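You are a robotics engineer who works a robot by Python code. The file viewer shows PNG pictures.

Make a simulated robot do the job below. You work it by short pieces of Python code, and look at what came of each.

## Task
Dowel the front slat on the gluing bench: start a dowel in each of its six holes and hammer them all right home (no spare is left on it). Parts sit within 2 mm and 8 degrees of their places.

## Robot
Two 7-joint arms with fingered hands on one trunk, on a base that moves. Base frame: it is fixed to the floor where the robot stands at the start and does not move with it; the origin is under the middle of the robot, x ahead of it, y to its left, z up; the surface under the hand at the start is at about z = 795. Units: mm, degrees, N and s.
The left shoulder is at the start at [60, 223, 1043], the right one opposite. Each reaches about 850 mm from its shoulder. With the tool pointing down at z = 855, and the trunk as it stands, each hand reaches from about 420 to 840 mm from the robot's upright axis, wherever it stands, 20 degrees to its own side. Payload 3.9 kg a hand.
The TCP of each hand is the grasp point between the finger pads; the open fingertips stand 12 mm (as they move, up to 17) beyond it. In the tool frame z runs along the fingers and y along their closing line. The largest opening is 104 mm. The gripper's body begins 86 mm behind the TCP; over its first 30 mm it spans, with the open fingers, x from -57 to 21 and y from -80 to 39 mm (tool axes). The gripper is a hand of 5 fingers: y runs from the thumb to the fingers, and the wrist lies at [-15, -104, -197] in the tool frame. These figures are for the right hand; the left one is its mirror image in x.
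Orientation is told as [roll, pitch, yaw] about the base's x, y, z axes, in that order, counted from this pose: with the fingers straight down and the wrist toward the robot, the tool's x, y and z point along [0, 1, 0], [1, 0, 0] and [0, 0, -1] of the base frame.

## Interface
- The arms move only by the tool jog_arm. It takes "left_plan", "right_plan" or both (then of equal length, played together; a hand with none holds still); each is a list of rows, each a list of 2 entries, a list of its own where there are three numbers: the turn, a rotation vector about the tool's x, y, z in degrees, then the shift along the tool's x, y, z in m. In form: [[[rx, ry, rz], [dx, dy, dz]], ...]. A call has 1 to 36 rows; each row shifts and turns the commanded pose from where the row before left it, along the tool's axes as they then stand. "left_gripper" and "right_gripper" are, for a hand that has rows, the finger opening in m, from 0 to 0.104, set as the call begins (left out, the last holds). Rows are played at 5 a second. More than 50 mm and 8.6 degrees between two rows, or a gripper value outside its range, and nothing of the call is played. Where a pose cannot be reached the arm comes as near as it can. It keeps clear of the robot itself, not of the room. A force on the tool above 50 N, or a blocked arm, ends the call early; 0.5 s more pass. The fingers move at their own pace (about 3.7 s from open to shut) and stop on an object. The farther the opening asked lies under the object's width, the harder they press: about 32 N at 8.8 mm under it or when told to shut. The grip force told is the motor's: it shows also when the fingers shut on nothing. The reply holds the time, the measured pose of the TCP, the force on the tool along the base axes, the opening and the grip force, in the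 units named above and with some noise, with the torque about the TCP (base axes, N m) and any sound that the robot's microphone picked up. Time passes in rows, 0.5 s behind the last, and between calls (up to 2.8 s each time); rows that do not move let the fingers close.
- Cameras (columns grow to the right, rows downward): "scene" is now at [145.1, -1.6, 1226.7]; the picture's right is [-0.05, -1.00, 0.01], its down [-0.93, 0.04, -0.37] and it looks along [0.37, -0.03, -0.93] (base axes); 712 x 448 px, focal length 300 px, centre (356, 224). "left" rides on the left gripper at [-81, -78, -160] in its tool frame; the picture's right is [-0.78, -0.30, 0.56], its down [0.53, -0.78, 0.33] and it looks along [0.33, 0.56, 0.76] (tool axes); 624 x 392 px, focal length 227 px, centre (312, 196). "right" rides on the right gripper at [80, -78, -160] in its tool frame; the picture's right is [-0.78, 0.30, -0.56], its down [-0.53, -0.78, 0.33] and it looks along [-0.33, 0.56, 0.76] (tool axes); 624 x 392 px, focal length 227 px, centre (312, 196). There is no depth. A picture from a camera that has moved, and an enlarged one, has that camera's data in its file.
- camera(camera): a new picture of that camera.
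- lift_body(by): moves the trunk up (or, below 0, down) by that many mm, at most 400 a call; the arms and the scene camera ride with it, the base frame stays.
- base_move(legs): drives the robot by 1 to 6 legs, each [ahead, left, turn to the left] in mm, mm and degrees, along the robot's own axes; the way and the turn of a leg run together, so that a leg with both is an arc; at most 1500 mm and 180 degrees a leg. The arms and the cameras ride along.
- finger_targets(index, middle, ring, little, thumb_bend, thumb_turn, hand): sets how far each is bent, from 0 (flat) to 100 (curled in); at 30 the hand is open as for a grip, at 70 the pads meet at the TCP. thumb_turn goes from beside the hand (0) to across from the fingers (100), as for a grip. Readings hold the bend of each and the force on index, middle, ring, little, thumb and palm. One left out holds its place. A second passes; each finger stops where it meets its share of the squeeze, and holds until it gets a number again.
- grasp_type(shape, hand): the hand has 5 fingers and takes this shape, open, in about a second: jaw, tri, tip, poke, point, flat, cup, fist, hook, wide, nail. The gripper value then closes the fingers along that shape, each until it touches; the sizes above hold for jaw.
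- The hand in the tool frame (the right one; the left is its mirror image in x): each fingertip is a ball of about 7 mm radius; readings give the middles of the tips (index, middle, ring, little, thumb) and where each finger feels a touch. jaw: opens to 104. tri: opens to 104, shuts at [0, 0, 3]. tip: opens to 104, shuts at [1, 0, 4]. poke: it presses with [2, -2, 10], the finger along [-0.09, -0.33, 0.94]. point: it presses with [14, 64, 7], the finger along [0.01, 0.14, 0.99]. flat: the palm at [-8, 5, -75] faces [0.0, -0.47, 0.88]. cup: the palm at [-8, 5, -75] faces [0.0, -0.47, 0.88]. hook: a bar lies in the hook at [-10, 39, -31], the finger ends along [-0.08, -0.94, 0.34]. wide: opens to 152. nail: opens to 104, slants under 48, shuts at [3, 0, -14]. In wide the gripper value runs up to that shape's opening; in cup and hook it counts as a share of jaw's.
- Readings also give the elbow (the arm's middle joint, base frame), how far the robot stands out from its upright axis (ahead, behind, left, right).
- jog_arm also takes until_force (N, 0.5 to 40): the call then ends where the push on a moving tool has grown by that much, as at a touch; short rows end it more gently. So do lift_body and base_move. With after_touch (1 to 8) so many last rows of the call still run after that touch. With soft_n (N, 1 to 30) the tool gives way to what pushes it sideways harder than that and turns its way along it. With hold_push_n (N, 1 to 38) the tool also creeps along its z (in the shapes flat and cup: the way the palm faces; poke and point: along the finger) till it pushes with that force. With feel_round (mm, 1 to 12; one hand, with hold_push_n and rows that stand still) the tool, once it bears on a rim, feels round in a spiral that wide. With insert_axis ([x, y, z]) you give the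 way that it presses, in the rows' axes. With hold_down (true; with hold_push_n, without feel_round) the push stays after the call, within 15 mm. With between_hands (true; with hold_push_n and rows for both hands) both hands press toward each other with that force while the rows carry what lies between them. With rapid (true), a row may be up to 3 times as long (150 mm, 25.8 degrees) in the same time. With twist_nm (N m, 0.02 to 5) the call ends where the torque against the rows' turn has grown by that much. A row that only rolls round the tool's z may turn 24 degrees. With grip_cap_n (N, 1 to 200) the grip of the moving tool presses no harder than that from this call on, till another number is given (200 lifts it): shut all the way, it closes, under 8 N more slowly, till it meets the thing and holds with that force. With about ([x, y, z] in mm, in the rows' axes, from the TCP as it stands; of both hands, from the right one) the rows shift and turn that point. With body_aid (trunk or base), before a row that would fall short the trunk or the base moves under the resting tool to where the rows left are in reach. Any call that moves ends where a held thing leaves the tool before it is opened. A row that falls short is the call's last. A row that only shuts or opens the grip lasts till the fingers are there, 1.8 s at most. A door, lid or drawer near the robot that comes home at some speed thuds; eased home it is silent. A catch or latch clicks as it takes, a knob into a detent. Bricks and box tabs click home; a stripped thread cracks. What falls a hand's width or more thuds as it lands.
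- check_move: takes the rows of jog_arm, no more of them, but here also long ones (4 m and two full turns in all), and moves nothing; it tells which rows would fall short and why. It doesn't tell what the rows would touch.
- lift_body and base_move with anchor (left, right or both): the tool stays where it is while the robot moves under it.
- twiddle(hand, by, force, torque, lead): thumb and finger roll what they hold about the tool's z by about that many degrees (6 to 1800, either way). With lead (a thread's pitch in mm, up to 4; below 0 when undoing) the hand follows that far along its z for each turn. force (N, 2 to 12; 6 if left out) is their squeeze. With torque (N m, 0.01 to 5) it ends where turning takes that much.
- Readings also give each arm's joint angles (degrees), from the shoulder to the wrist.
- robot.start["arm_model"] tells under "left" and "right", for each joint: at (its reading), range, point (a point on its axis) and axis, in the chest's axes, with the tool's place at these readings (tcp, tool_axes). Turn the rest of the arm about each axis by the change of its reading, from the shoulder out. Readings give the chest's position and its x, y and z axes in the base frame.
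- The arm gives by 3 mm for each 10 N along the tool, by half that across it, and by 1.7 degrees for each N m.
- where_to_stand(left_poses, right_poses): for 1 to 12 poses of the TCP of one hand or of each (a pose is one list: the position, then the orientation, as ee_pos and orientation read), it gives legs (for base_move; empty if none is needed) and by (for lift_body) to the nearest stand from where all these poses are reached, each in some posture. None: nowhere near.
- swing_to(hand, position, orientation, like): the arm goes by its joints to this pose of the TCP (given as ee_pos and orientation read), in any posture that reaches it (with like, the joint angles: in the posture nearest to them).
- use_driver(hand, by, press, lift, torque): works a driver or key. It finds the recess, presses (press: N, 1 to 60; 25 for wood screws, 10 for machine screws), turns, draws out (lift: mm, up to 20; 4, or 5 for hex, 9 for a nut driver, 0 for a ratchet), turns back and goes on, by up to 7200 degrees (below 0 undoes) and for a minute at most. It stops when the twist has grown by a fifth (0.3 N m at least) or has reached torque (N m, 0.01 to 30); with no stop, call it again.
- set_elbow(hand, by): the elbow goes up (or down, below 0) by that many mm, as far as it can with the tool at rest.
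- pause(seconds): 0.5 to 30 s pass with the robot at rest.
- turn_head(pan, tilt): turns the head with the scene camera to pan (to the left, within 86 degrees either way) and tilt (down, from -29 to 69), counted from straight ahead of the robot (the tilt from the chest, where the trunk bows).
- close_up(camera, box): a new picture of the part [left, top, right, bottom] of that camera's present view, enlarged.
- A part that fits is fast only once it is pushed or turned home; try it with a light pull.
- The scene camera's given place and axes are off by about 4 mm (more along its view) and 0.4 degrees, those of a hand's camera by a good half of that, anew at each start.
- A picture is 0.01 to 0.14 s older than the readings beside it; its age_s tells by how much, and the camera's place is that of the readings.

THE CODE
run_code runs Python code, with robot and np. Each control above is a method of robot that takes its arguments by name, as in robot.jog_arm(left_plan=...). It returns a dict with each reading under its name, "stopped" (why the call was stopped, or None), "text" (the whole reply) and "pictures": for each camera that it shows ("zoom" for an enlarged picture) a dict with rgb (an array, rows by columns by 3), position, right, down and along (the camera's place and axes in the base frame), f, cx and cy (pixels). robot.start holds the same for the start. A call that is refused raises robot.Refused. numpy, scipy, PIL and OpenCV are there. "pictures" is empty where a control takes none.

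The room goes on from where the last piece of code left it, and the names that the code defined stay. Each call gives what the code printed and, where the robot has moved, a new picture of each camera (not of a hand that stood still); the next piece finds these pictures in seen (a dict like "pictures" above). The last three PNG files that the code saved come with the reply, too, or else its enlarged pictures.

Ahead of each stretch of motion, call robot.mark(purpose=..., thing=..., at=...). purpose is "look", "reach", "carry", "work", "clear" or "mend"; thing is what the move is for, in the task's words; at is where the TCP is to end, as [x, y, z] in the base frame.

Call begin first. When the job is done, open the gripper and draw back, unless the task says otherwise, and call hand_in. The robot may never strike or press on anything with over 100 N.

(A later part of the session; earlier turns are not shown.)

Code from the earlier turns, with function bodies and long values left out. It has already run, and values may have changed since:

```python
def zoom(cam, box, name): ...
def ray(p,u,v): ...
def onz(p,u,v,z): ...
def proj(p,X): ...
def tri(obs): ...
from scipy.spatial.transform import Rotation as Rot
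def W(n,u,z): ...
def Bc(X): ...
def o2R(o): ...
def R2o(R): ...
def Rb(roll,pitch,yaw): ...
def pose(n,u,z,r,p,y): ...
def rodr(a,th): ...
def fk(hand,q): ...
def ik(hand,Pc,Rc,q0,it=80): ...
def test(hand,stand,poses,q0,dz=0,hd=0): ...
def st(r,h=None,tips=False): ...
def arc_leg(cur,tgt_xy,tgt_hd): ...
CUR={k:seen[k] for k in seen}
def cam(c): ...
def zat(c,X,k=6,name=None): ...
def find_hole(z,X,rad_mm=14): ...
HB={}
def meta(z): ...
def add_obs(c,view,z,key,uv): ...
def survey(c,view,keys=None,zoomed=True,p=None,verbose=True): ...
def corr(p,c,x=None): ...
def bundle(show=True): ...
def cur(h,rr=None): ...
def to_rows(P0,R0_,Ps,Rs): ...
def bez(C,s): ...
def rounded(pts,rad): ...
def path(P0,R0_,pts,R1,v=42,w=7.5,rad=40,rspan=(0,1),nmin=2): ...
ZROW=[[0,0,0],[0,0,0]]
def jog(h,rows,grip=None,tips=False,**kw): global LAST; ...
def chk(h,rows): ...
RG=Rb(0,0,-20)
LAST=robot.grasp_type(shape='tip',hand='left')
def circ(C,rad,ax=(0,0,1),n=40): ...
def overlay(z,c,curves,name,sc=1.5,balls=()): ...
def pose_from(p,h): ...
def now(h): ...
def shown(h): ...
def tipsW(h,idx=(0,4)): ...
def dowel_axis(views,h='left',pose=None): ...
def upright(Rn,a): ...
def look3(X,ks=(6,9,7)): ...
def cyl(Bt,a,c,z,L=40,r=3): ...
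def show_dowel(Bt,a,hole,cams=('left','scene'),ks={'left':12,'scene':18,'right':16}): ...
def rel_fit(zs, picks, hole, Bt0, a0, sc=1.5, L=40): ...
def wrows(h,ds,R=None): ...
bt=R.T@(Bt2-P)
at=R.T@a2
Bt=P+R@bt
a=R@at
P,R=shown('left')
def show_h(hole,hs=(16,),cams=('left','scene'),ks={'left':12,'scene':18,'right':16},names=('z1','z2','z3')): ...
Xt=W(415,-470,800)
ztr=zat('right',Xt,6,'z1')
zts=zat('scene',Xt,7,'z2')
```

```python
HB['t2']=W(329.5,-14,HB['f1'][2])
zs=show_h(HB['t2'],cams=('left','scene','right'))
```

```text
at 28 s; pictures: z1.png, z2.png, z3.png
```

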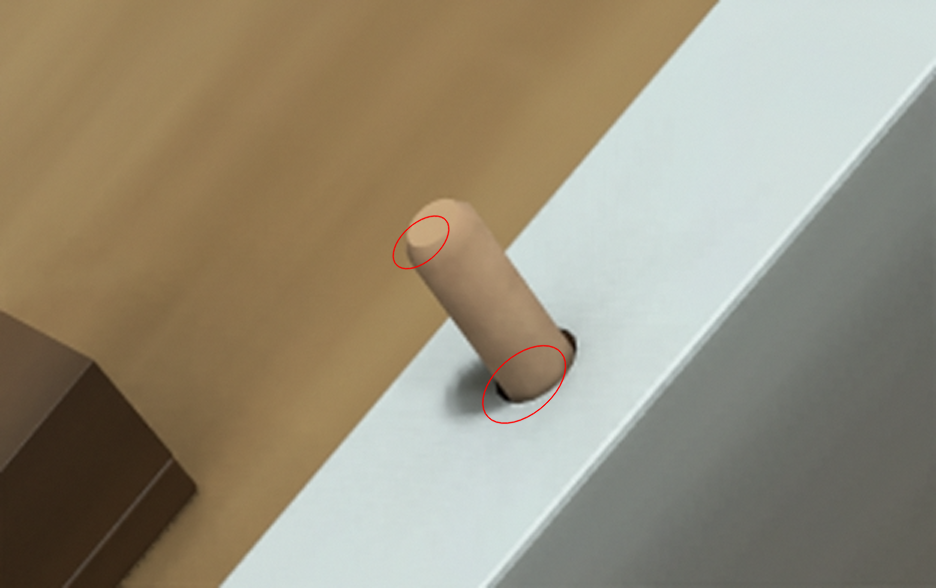

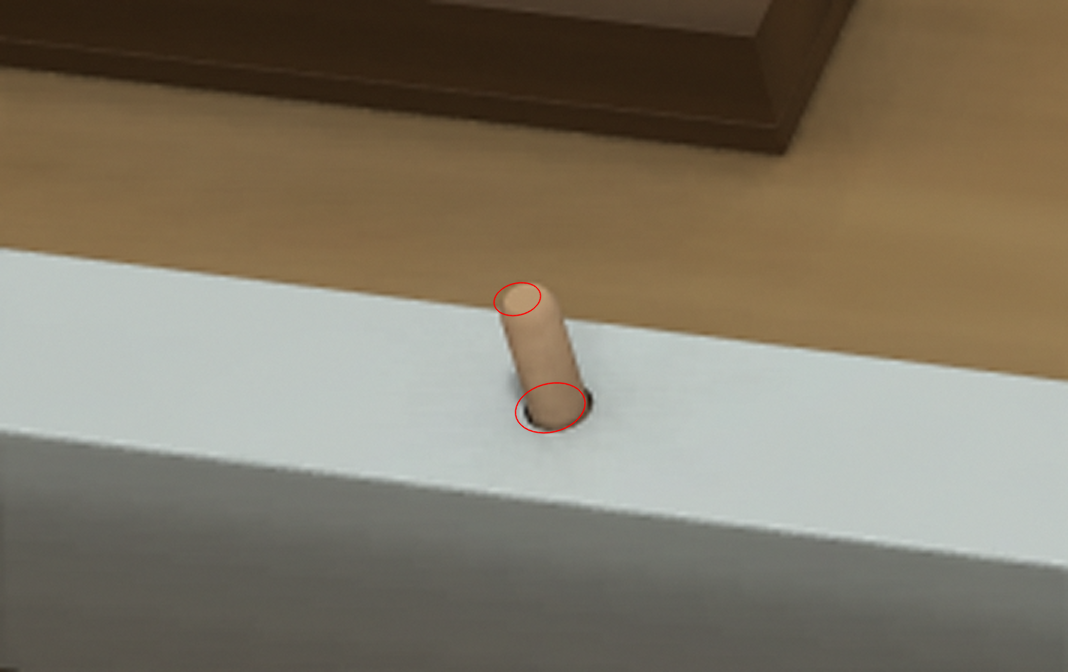

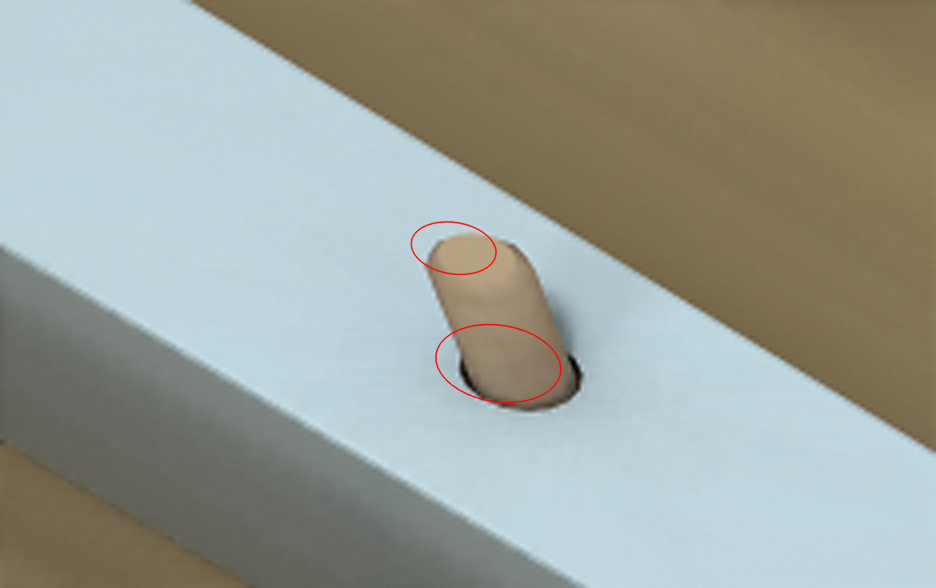

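```python
q=corr(ztr,'right')
for a_,b_ in [((137,102),(221,106)),((316,157),(327,81)),((219,209),(261,141)),((336,196),(405,227)),((302,221),(373,258))]:
    print(np.linalg.norm(onz(q,*a_,801)-onz(q,*b_,801)))
print('w',np.linalg.norm(onz(q,180,97,801)-onz(q,180,110.5,801)))
q=corr(zts,'scene')
print(np.linalg.norm(onz(q,379,227,801)-onz(q,491,229,801)),np.linalg.norm(onz(q,241,247,801)-onz(q,258.5,247,801)))
print(LAST['text'])
```

```text
41.23853539796464
41.17427790968189
41.264756470666725
40.486373397203
41.15135746811179
w 6.625692201280614
41.05054446498499 6.399854715438332
time_s: 27.9
left_ee_pos: [143.9, 170.7, 885.1]
left_orientation: [-0.2, -4.7, 1.6]
left_ft_force: [0.0, 0.1, -0.1]
left_moment: [0.01, -0.01, 0.0]
left_gripper_width: 17.7
left_finger_force: 0.0
left_shape: tip
left_bend: [62.0, 93.0, 95.0, 96.0, 63.0, 100.0]
left_finger forces: [0.0, 0.0, 0.1, 0.0, 0.0, 0.1]
left_fingertips: [[0.2, 16.0, 4.3], [7.6, -4.0, -47.5], [25.3, -6.6, -55.9], [37.5, -9.1, -62.4], [-1.0, -16.7, 3.0]]
left_joint angles: [8.7, 88.8, -21.2, 110.2, 82.6, -34.6, 1.4]
left_elbow: [-268.1, 157.0, 1150.0]
right_ee_pos: [319.9, -260.6, 1214.5]
right_orientation: [-0.1, -0.3, 22.0]
right_ft_force: [1.5, 0.4, 0.4]
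right_moment: [0.0, 0.03, 0.02]
right_gripper_width: 103.9
right_finger_force: 0.0
right_shape: jaw
right_bend: [30.0, 30.0, 30.0, 30.0, 30.0, 97.0]
right_finger forces: [0.0, 0.0, 0.1, 0.1, 0.0, 0.1]
right_fingertips: [[6.3, 58.0, 3.2], [-11.1, 59.7, 3.5], [-27.3, 59.4, -0.1], [-42.5, 56.7, -18.4], [0.2, -58.7, 1.5]]
right_joint angles: [115.3, 25.8, -68.9, 104.1, -99.7, 107.1, -105.6]
right_elbow: [307.0, -578.7, 1284.6]
left joints allow a turn about the tool's z of: [170.0, -160.0]
trunk travel left (down, up): [-279.0, 113.0]
robot x, y, heading: [-102.0, -367.4, 22.1]
stands out: [508.0, 380.0, 615.0, 416.0]
chest position: [-118.2, -373.7, 1162.4]
chest axes: [[0.9256, 0.3753, -0.0484], [-0.3758, 0.9267, -0.0016], [0.0442, 0.0197, 0.9988]]
head pan, tilt: [7.9, 45.1]
at 28 s; pictures: none, as the robot has not moved
```

```python
def grasp_pose(k):
    Pg=HB[k]-RG@np.array([-1.2,0.3,0]);Pg[2]=HB[k][2]-4.4;return Pg
def reach_dowel(k,first=()):
    Pg=grasp_pose(k);P,R=now('left')
    robot.mark(purpose='reach',thing='dowel in the rack',at=Pg.tolist())
    rows=path(P,R,list(first)+[np.r_[Pg[:2],900],Pg+[0,0,20]],RG,v=36,rad=35,rspan=(0.05,.85))
    rows+= [[[0,0,0],[0,0,d/1000]] for d in (7,6,4.5,2.5)]
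    jog('left',rows,tips=False);P,R=shown('left');cam('scene')
    print('dowel in tool',R.T@(HB[k]-P))
    za=zat('left',HB[k]+[0,0,-10],8);zb_=zat('scene',HB[k]+[0,0,-5],14)
    cs=[circ(HB[k],2),circ(HB[k]-[0,0,27],3.4),np.array([P+R@[-1.2,.3,-12],P+R@[-1.2,.3,30]])]
    overlay(za,'left',cs,'z1');overlay(zb_,'scene',cs,'z2')
P,R=now('left')
reach_dowel('d7',first=[P+W(40,-8,14)])
```

```text
t 31.7 stopped: None
  left B [419.98  41.89 837.5 ] ori [  0.1  -0.2 -20.1] F [-0.76 -0.02  0.5 ] M [-0.02  0.01 -0.03] w 17.7 gf 0.0 q [57.3, 34.7, -35.8, 55.5, 59.6, -60.9, -18.8]
  extra {"left joints allow a turn about the tool's z of": [30.0, -110.0]}
  now [421.86  42.42 837.05] [ -0.07  -0.13 -20.18]
dowel in tool [-0.11 -0.66 -4.77]
at 32 s; pictures: scene, left, z1.png, z2.png
```

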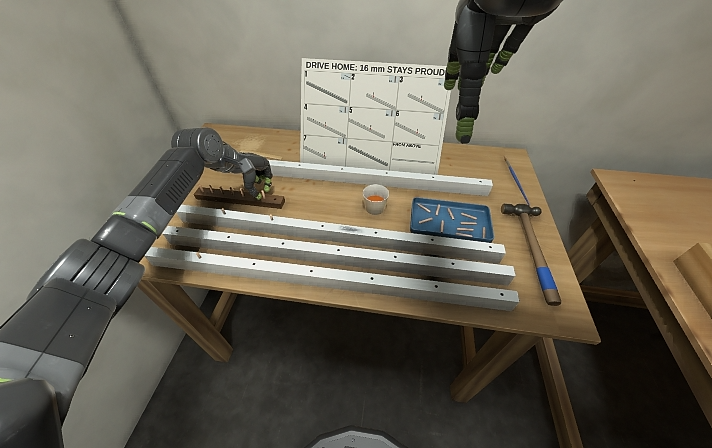

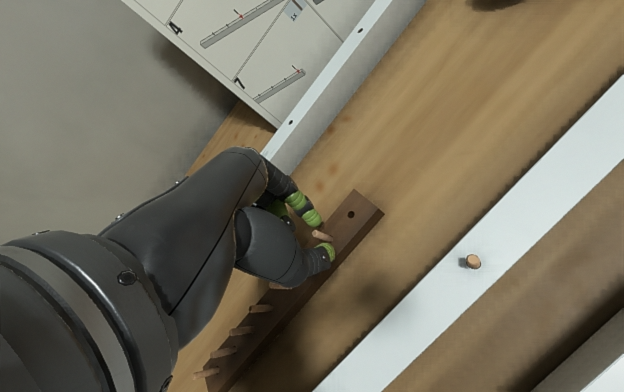

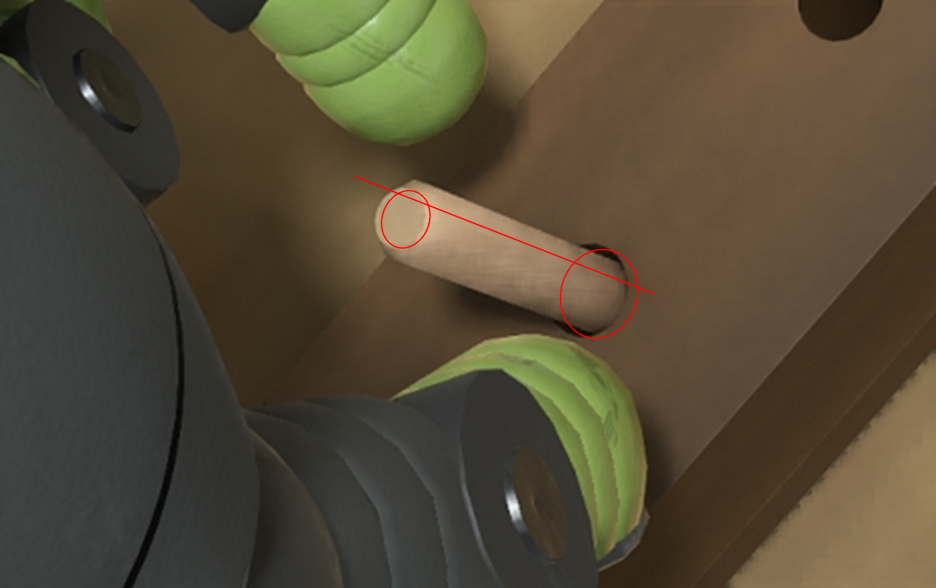

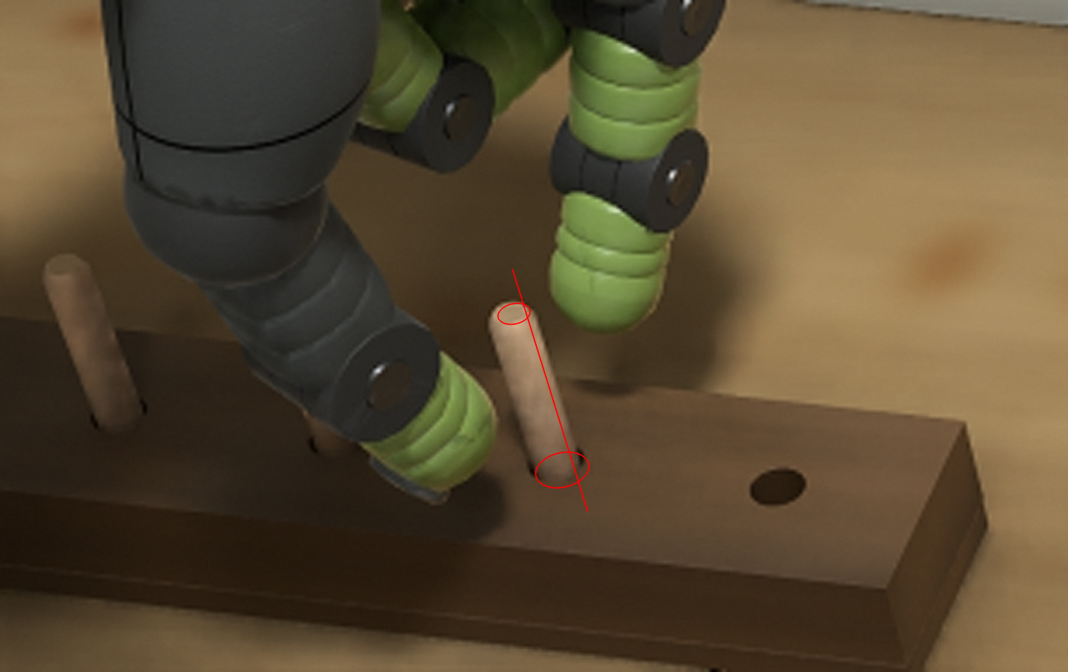

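```python
def pick_carry(k,hole,yaw,extra=(0,0)):
    global bt,at,Bt,a,zs
    P,R=now('left');d=R.T@(HB[k]-P)-[-1.2,0.3,-4.4];d[:2]+=extra;d[2]*=0.5
    r=jog('left',[[[0,0,0],(d/1000).tolist()],ZROW],grip=0,grip_cap_n=16)
    if r['left_finger_force']<10: r=jog('left',[ZROW]*3,grip=0)
    assert r['left_finger_force']>10 and r['left_gripper_width']>2,'no grip'
    P,R=shown('left');ztop=(R.T@(HB[k]-P))[2]
    bt=np.array([-1.4,-0.2,ztop+40.4]);at=np.array([0,-0.015,1.]);at/=np.linalg.norm(at)
    Rh=upright(Rb(0,0,yaw),at);Ph=HB[hole]+[0,0,8]-Rh@bt
    robot.mark(purpose='carry',thing='dowel to hole %s of the front slat'%hole[1],at=Ph.tolist())
    rows=wrows('left',[[0,0,4],[0,0,7],[0,0,9]],R)
    rows+=path(P+[0,0,20],R,[np.r_[P[:2],918],np.r_[Ph[:2],918],Ph],Rh,v=34,rad=[(30,50),(50,25)],rspan=(.1,.85))
    jog('left',rows);P,R=shown('left');cam('scene');cam('right')
    Bt=P+R@bt;a=R@at;print('tip-hole',Bc(Bt-HB[hole]))
pick_carry('d7','f2',-20)
zs=show_dowel(Bt,a,HB['f2'],cams=('left','scene','right'))
```

```text
t 32.6 stopped: None
  left B [421.73  43.89 839.  ] ori [  0.1  -0.3 -20. ] F [ 1.32 -0.74 -1.  ] M [-0.01 -0.04  0.03] w 0.0 gf 13.7 q [57.3, 34.8, -35.6, 55.5, 59.8, -61.0, -19.0]
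  extra {'left_touch': [[-1.0, 0.9, 5.2], None, None, None, [-1.1, -4.7, 2.8]], "left joints allow a turn about the tool's z of": [30.0, -110.0]}
Traceback (most recent call last):
  File "code31", line 15, in <module>
    pick_carry('d7','f2',-20)
    ~~~~~~~~~~^^^^^^^^^^^^^^^
  File "code31", line 6, in pick_carry
    assert r['left_finger_force']>10 and r['left_gripper_width']>2,'no grip'
           ^^^^^^^^^^^^^^^^^^^^^^^^^^^^^^^^^^^^^^^^^^^^^^^^^^^^^^^
AssertionError: no grip
at 33 s; pictures: scene, left
```

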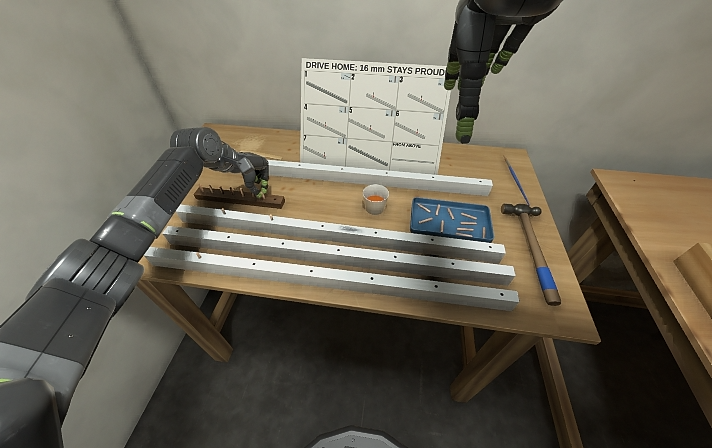

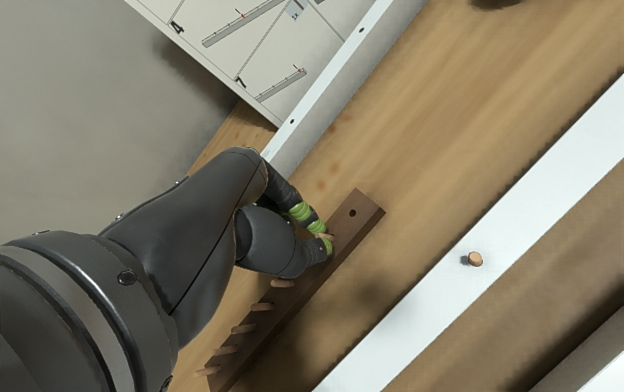

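```python
st(LAST,'left',True);shown('left')
za,zb_,zc=look3(HB['d7']+[0,0,-8],ks=(8,14,10))
```

```text
t 32.6 stopped: None
  left B [421.73  43.89 839.  ] ori [  0.1  -0.3 -20. ] F [ 1.32 -0.74 -1.  ] M [-0.01 -0.04  0.03] w 0.0 gf 13.7 q [57.3, 34.8, -35.6, 55.5, 59.8, -61.0, -19.0]
   tips [[-1.1, 7.1, 4.8], [7.6, -4.0, -47.5], [25.3, -6.6, -55.9], [37.5, -9.1, -62.4], [0.0, -10.9, 3.9]] ff [2.6, 0.0, 0.0, 0.1, 2.2, 0.0] bend [67.0, 93.0, 95.0, 96.0, 69.0, 100.0]
  extra {'left_touch': [[-1.0, 0.9, 5.2], None, None, None, [-1.1, -4.7, 2.8]], "left joints allow a turn about the tool's z of": [30.0, -110.0]}
  now [422.    43.12 838.84] [ -0.09  -0.15 -20.13]
at 33 s; pictures: z1.png, z2.png, z3.png
```

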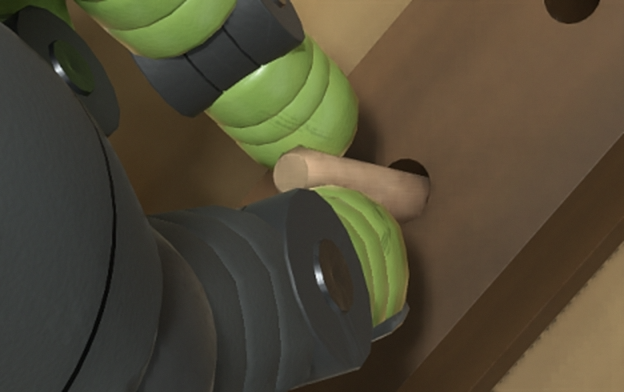

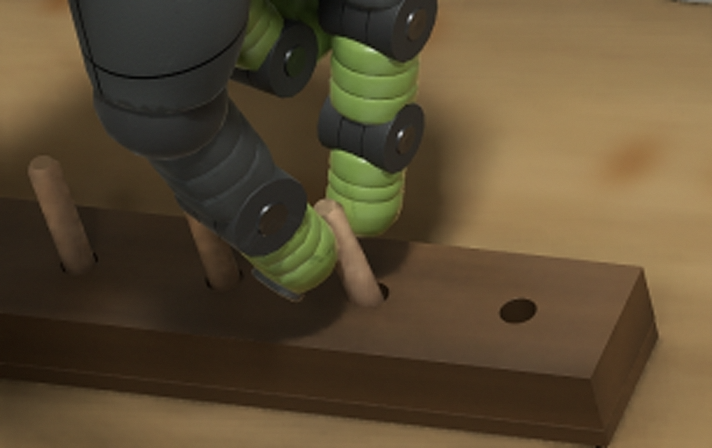

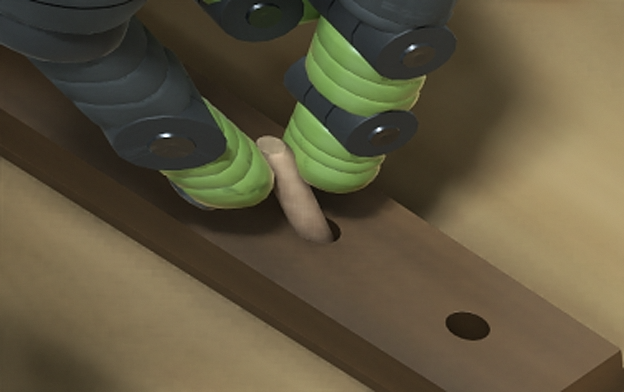

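```python
jog('left',[ZROW]*3,tips=True);shown('left')
za,zb_,zc=look3(HB['d7']+[0,0,-8],ks=(8,14,10))
```

```text
t 33.8 stopped: None
  left B [421.67  44.02 838.5 ] ori [  0.1  -0.2 -20. ] F [ 0.69  0.37 -0.2 ] M [ 0.01 -0.01  0.02] w 0.0 gf 2.5 q [57.3, 34.8, -35.6, 55.5, 59.8, -61.0, -19.0]
   tips [[-2.3, 3.0, 2.7], [8.2, -3.2, -58.5], [25.1, -5.6, -64.4], [37.1, -6.2, -70.9], [1.9, -7.1, 1.8]] ff [0.0, 0.1, 0.0, 0.0, 0.0, 0.0] bend [71.0, 100.0, 100.0, 100.0, 69.0, 100.0]
  extra {'left_mean force': [0.07, 0.23, 0.25], 'right_mean force': [0.06, -0.05, -0.01], "left joints allow a turn about the tool's z of": [30.0, -110.0]}
  now [421.96  43.24 838.5 ] [ -0.09  -0.12 -20.13]
at 34 s; pictures: scene, z1.png, z2.png, z3.png
```

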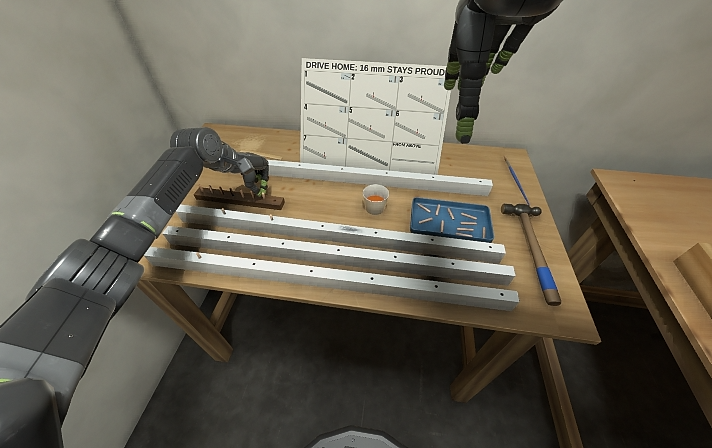

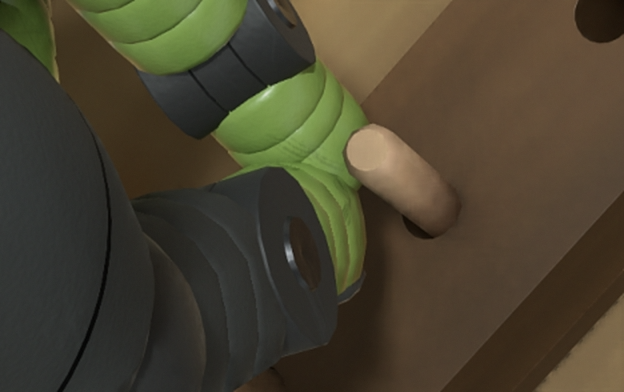

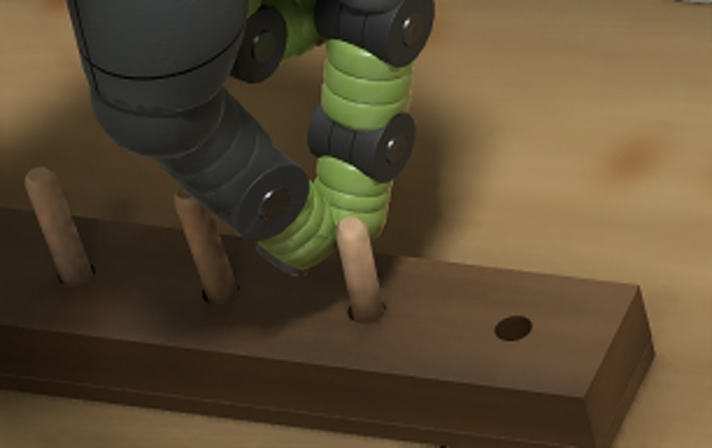

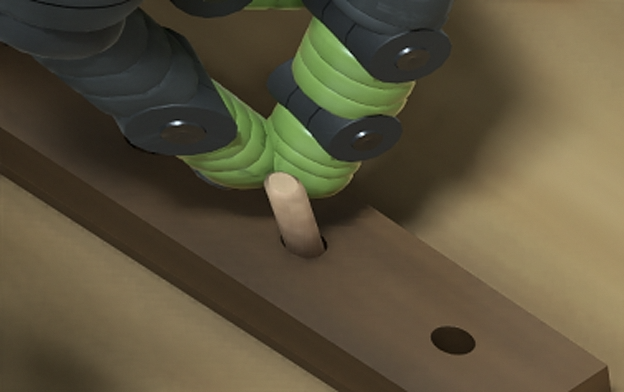

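```python
GO=np.array([0.2,-1.5,-5.2])
P,R=now('left');Pg=HB['d7']-R@GO
robot.mark(purpose='mend',thing='dowel that slipped from the pinch',at=Pg.tolist())
jog('left',[ZROW],grip=16,tips=True);P,R=shown('left')
jog('left',wrows('left',[Pg-P]),tips=True);P,R=shown('left');cam('scene')
def show_grasp(k):
    P,R=now('left');cam('scene');cam('right');print('dowel in tool',R.T@(HB[k]-P))
    cs=[circ(HB[k],2),circ(HB[k]-[0,0,27],3.4),np.array([P+R@[GO[0],GO[1],-12],P+R@[GO[0],GO[1],30]])]
    for c,kk,nm in (('left',8,'z1'),('scene',14,'z2')): overlay(zat(c,HB[k]+[0,0,-8],kk),c,cs,nm,sc=1.2)
show_grasp('d7')
```

```text
t 34.9 stopped: None
  left B [421.64  43.93 838.6 ] ori [  0.1  -0.2 -20.1] F [ 0.81  0.97 -0.3 ] M [0.01 0.01 0.02] w 17.2 gf 0.0 q [57.3, 34.8, -35.6, 55.5, 59.8, -61.0, -19.0]
   tips [[-0.3, 15.8, 3.2], [8.0, -4.2, -48.7], [25.0, -6.8, -54.6], [36.5, -8.4, -62.9], [0.4, -17.1, 3.4]] ff [0.0, 0.0, 0.0, 0.0, 0.1, 0.1] bend [62.0, 93.0, 95.0, 97.0, 63.0, 100.0]
  extra {'left_mean force': [-0.11, 0.09, 0.04], 'right_mean force': [0.47, 0.04, 0.12], "left joints allow a turn about the tool's z of": [30.0, -110.0]}
  now [421.93  43.12 838.49] [ -0.09  -0.12 -20.13]
t 35.5 stopped: None
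  left B [421.14  42.94 836.3 ] ori [  0.1  -0.2 -20. ] F [-0.77  1.05 -0.7 ] M [-0.02 -0.   -0.03] w 17.1 gf 0.0 q [57.2, 34.6, -35.7, 55.3, 59.7, -60.8, -19.0]
   tips [[-0.3, 15.8, 3.2], [8.0, -4.2, -48.7], [25.0, -6.8, -54.6], [37.3, -7.8, -62.0], [0.4, -17.1, 3.4]] ff [0.1, 0.0, 0.0, 0.0, 0.1, 0.1] bend [62.0, 93.0, 95.0, 96.0, 63.0, 100.0]
  extra {"left joints allow a turn about the tool's z of": [30.0, -110.0]}
  now [422.2   41.56 836.68] [  0.    -0.23 -20.08]
dowel in tool [ 0.58 -1.27 -5.14]
at 35 s; pictures: scene, left, z1.png, z2.png
```

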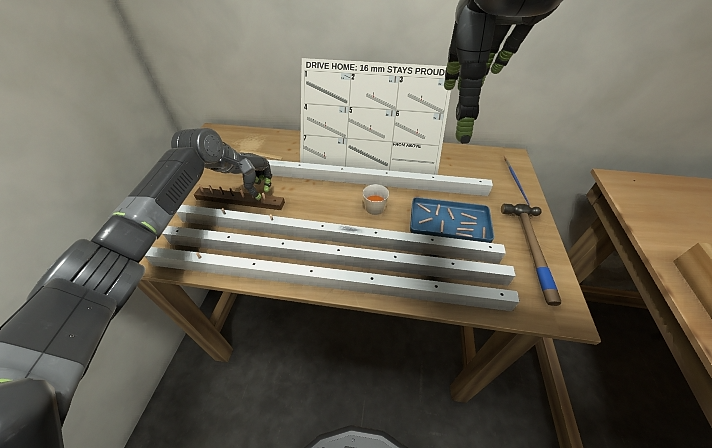

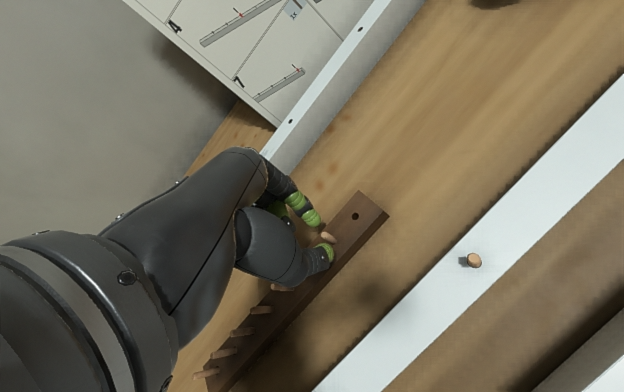

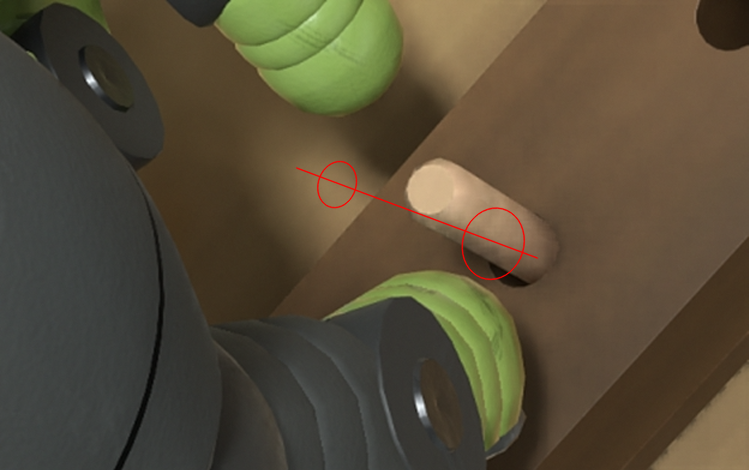

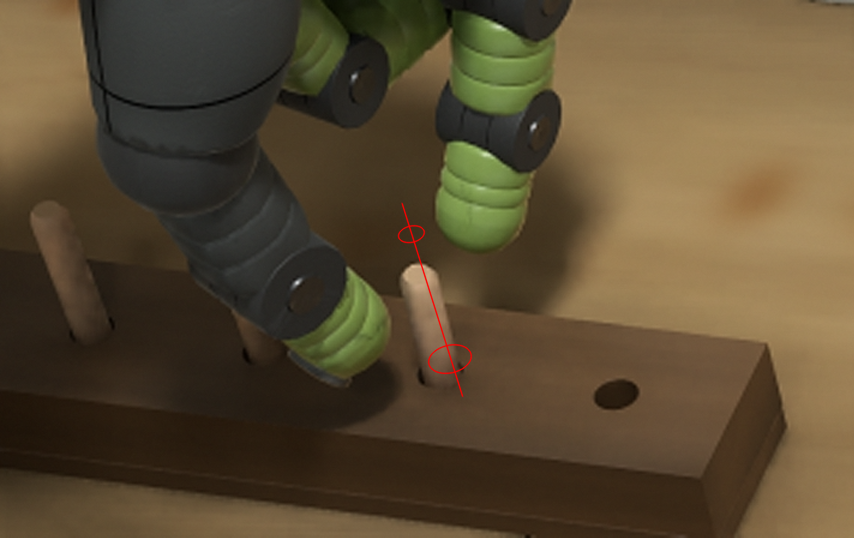

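```python
za=zat('left',HB['d7']+[0,0,-12],5,'z1');zb_=zat('scene',W(420,115,825),7,'z2');zc=zat('right',W(420,60,825),6,'z3')
```

```text
at 35 s; pictures: z1.png, z2.png, z3.png
```

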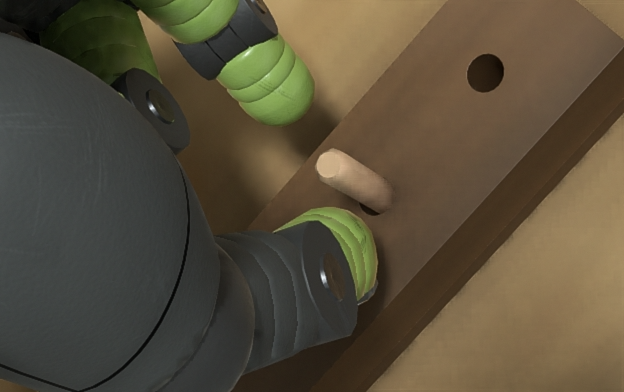

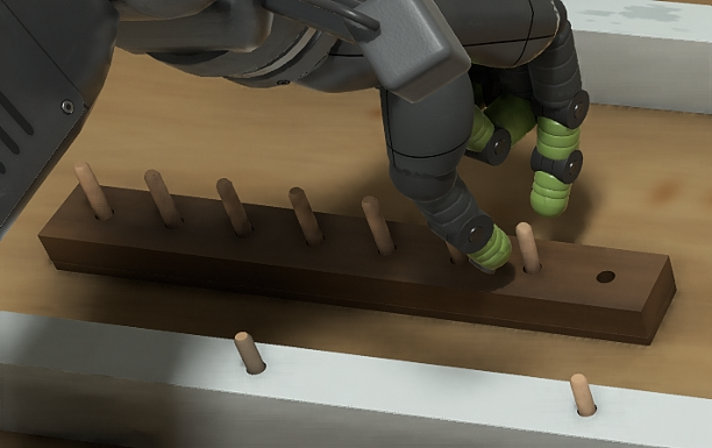

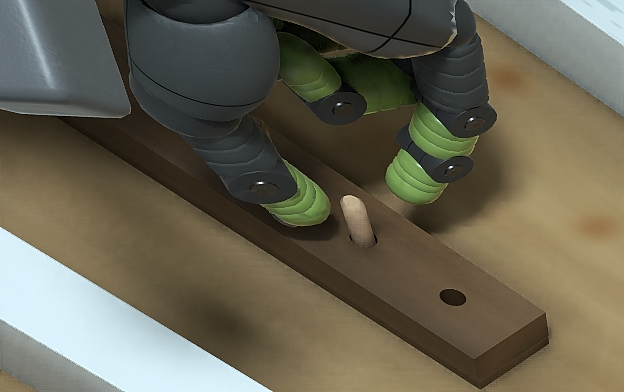

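```python
def T3(*o): 
    X,e=tri([(corr(z,z['cam']),*uv) for z,uv in o]);print(Bc(X),e);return X
top=T3((za,(328,165)),(zb_,(523,227.5)),(zc,(349,201)))
foot=T3((za,(374,196)),(zb_,(532,267.5)),(zc,(364,240)))
r8=T3((za,(485.5,73)),(zb_,(606,276.5)),(zc,(453,297.5)))
for i,uv in enumerate([(81,166.5),(152,174),(224,182.5),(296.5,191.5),(370.5,200.5)]): print(i+1,Bc(onz(corr(zb_,'scene'),*uv,841.8)),Bc(HB['d%d'%(i+1)]))
P,R=now('left');print(R.T@(top-P),R.T@(foot-P))
```

```text
[412.02  37.22 842.57] [1.4, 1.0, 0.43]
[416.79  41.31 816.27] [1.22, 1.03, 0.67]
[415.8   11.21 816.94] [0.97, 0.86, 0.28]
1 [419.57 220.7  841.8 ] [420.95 221.47 841.86]
2 [419.53 191.24 841.8 ] [421.04 191.87 841.85]
3 [419.01 161.35 841.8 ] [421.05 162.17 841.85]
4 [418.24 131.41 841.8 ] [421.17 132.3  841.83]
5 [417.56 101.15 841.8 ] [421.45 102.45 841.81]
[-7.58 -8.04 -5.92] [-2.1  -5.07 20.39]
at 35 s; pictures: none, as the robot has not moved
```

```python
for z,t,f,h8 in [(za,(328,165),(374,196),(485.5,73)),(zb_,(523,227.5),(532,267.5),(606,276.5)),(zc,(349,201),(364,240),(453,297.5))]:
    q=corr(z,z['cam']);T,F,H=onz(q,*t,841.5),onz(q,*f,815),onz(q,*h8,815)
    print(z['cam'],Bc(T),Bc(F),Bc(H),'lean',Bc(T-F),'tool',R.T@(T-P),R.T@(F-P))
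print(Bc(HB['r8']))
```

```text
left [414.04  36.84 841.5 ] [418.7   41.12 815.  ] [417.8   10.89 815.  ] lean [-4.67 -4.28 26.5 ] tool [-7.24 -6.02 -4.84] [-1.62 -3.22 21.67]
scene [411.94  38.13 841.5 ] [417.52  42.96 815.  ] [416.96  12.78 815.  ] lean [-5.59 -4.83 26.5 ] tool [-6.75 -8.44 -4.85] [-0.29 -4.96 21.66]
right [412.25  38.1  841.5 ] [416.8   41.54 815.  ] [416.54  12.03 815.  ] lean [-4.55 -3.43 26.5 ] tool [-6.67 -8.14 -4.85] [-1.88 -5.15 21.66]
[421.16  12.73 815.82]
at 35 s; pictures: none, as the robot has not moved
```

```python
q=corr(za,'left');T=onz(q,328,165,841.5);F=onz(q,374,196,815);ax=(F-T)/np.linalg.norm(F-T)
GO=np.array([0.2,-0.9,-5.5])
v=np.cross(R[:,2],ax);Rl=Rot.from_rotvec(v/np.linalg.norm(v)*np.arcsin(np.linalg.norm(v))*0.9).as_matrix()@R
Pl=T-Rl@GO
rows=path(P,R,[Pl],Rl,v=5,w=4.5);chk('left',rows)
jog('left',rows,tips=True);P,R=shown('left');cam('scene');cam('right')
def show_line():
    P,R=now('left');cam('scene');cam('right')
    cs=[circ(P+R@GO,2,R[:,2]),np.array([P+R@[GO[0],GO[1],-12],P+R@[GO[0],GO[1],30]])];out=[]
    for c,kk,nm in (('left',8,'z1'),('scene',14,'z2'),('right',10,'z3')):
        out.append(zat(c,P+[0,0,-3],kk));overlay(out[-1],c,cs,nm,sc=1.2)
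    return out
zs=show_line()
```

```text
4 every row is in reach
left fingertips at the last pose, as now bent (base frame): [[387.0, 189.0, 834.0], [362.0, 187.0, 884.0], [358.0, 202.0, 894.0], [356.0, 213.0, 903.0], [354.0, 190.0, 832.0]]
t 36.6 stopped: None
  left B [414.05  38.85 836.7 ] ori [ 11.   -5.7 -20.5] F [-0.32  0.02  0.5 ] M [-0.01 -0.02  0.03] w 16.5 gf 0.2 q [50.7, 39.6, -39.3, 70.8, 48.4, -53.1, -8.3]
   tips [[-0.3, 15.8, 3.2], [8.0, -4.2, -48.7], [25.0, -6.8, -54.6], [37.3, -7.8, -62.0], [0.3, -15.9, 3.5]] ff [0.0, 0.0, 0.0, 0.0, 0.0, 0.1] bend [62.0, 93.0, 95.0, 96.0, 63.0, 100.0]
  extra {"left joints allow a turn about the tool's z of": [60.0, -130.0]}
  now [413.56  39.56 835.66] [ 10.88  -5.53 -20.63]
at 37 s; pictures: scene, left, z1.png, z2.png, z3.png
```

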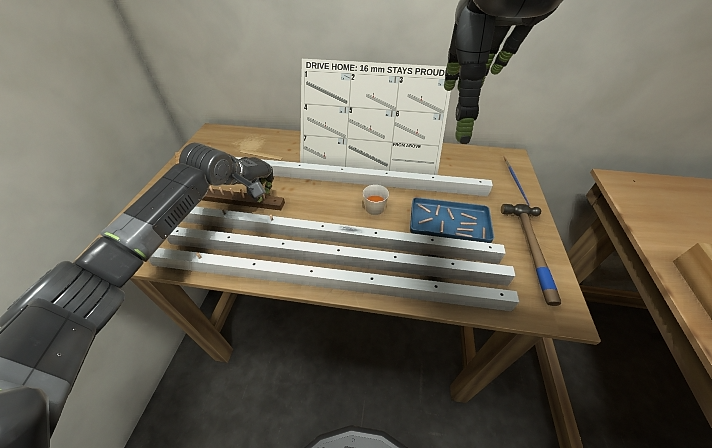

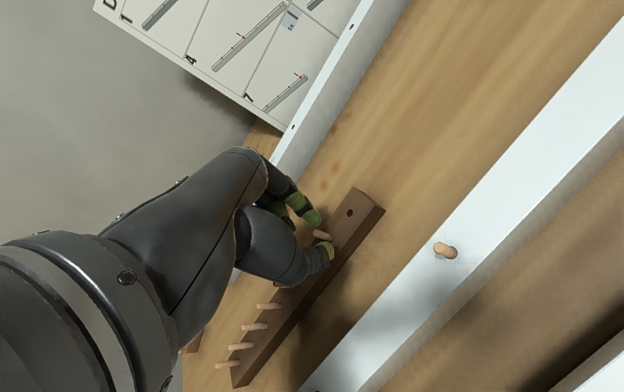

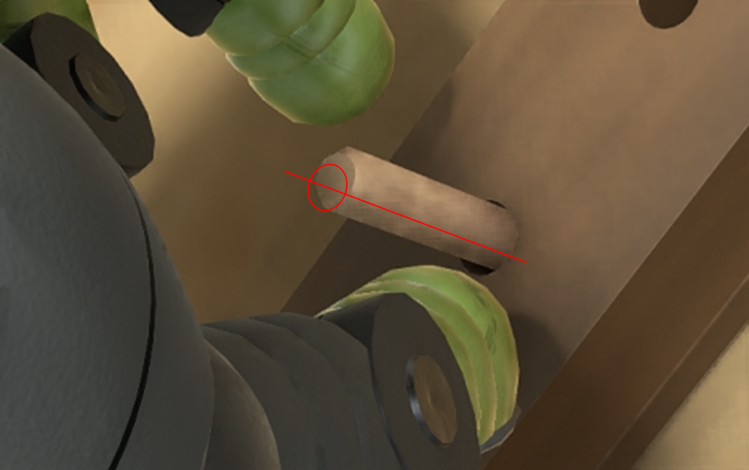

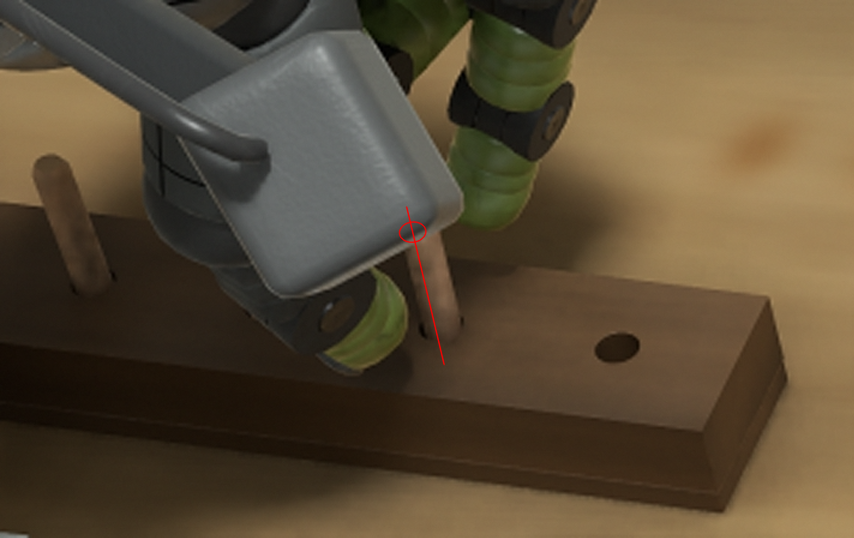

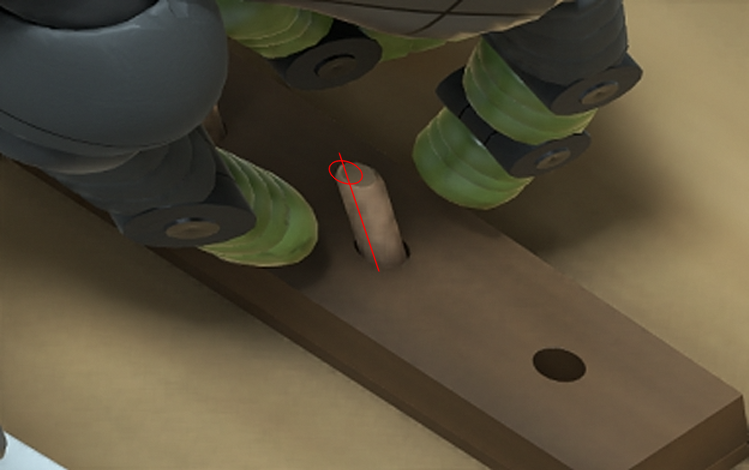

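```python
def in_tool(z,uv,zt,h='left'):
    P,R=pose_from(z,h);o,d=ray(corr(z,h),*uv);o=R.T@(o-P);d=R.T@d;return o+d*(zt-o[2])/d[2]
t=in_tool(zs[0],np.array([336,176])/1.2,-5.8);print(t,t-GO)
d=t-GO;d[2]=0
jog('left',[[[0,0,0],(d/1000).tolist()]]);shown('left');zs=show_line()
```

```text
[-1.08 -0.56 -5.8 ] [-1.28  0.34 -0.3 ]
t 37.1 stopped: None
  left B [414.59  37.78 834.8 ] ori [ 10.9  -5.6 -20.7] F [ 0.19 -0.07  0.  ] M [0.01 0.03 0.01] w 16.5 gf 0.2 q [50.7, 39.5, -39.3, 70.7, 48.4, -53.1, -8.3]
  extra {"left joints allow a turn about the tool's z of": [60.0, -130.0]}
  now [414.89  37.92 835.82] [ 10.75  -5.53 -20.58]
at 37 s; pictures: scene, z1.png, z2.png, z3.png
```

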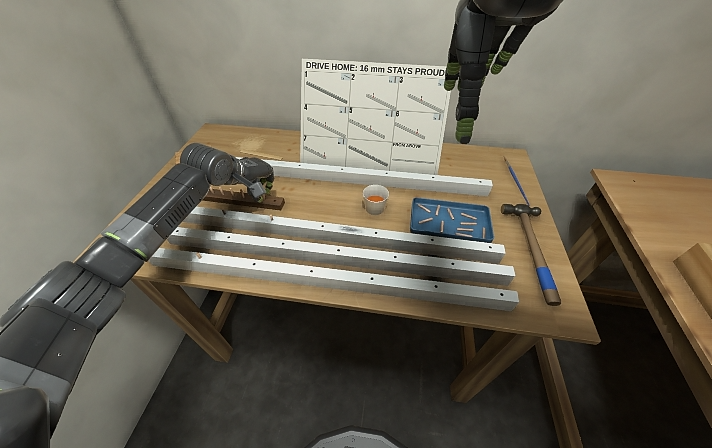

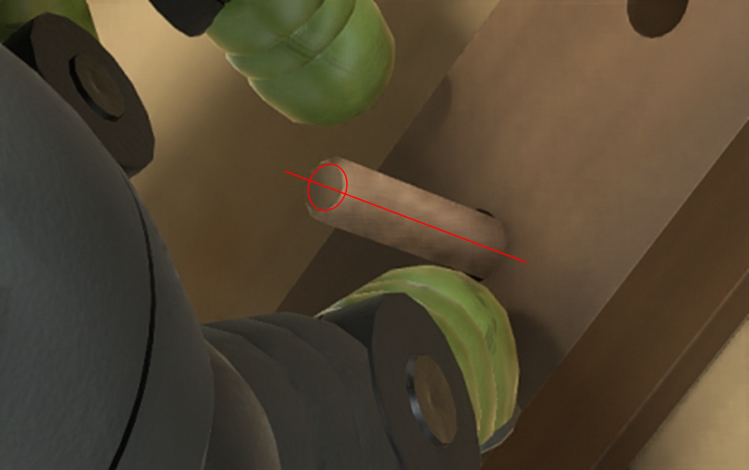

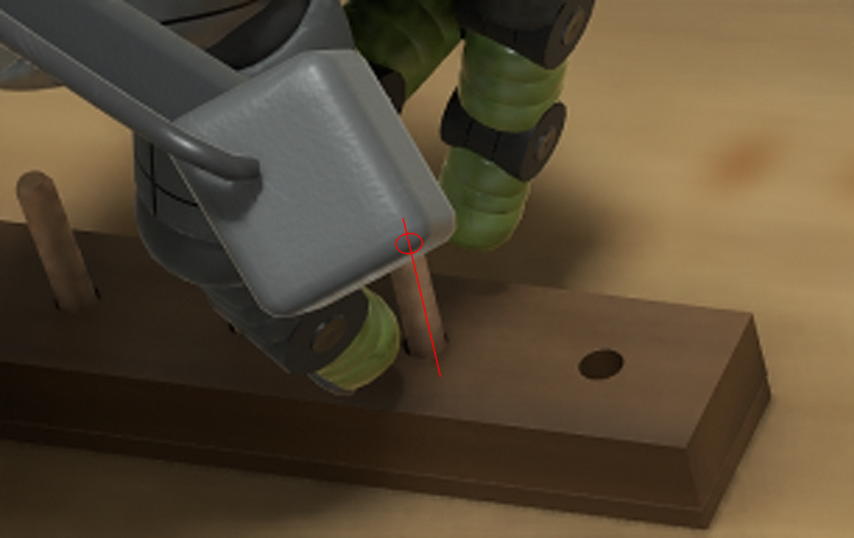

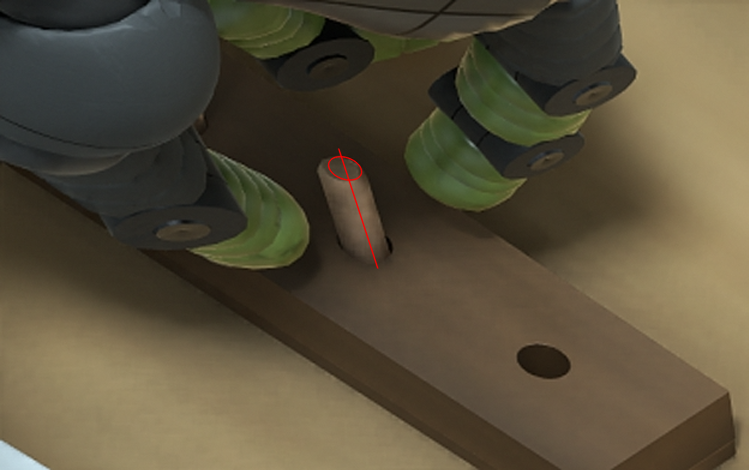

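```python
jog('left',[ZROW],grip=0,tips=True,grip_cap_n=7);shown('left');zs=show_line()
```

```text
t 38.7 stopped: None
  left B [414.56  37.69 834.8 ] ori [ 10.9  -5.6 -20.7] F [ 0.52 -0.31 -0.2 ] M [-0.02  0.03 -0.02] w 0.0 gf 2.8 q [50.7, 39.5, -39.3, 70.7, 48.4, -53.1, -8.3]
   tips [[-1.9, 3.9, 4.4], [8.1, -3.9, -51.3], [24.8, -7.4, -59.3], [35.7, -8.2, -65.7], [0.3, -7.7, 3.3]] ff [0.0, 0.1, 0.1, 0.1, 0.0, 0.0] bend [69.0, 96.0, 98.0, 99.0, 70.0, 100.0]
  extra {'left_mean force': [0.05, -0.08, 0.26], 'right_mean force': [-0.12, 0.22, 0.13], "left joints allow a turn about the tool's z of": [60.0, -130.0]}
  now [414.87  37.96 835.92] [ 10.76  -5.52 -20.58]
at 39 s; pictures: scene, left, z1.png, z2.png, z3.png
```

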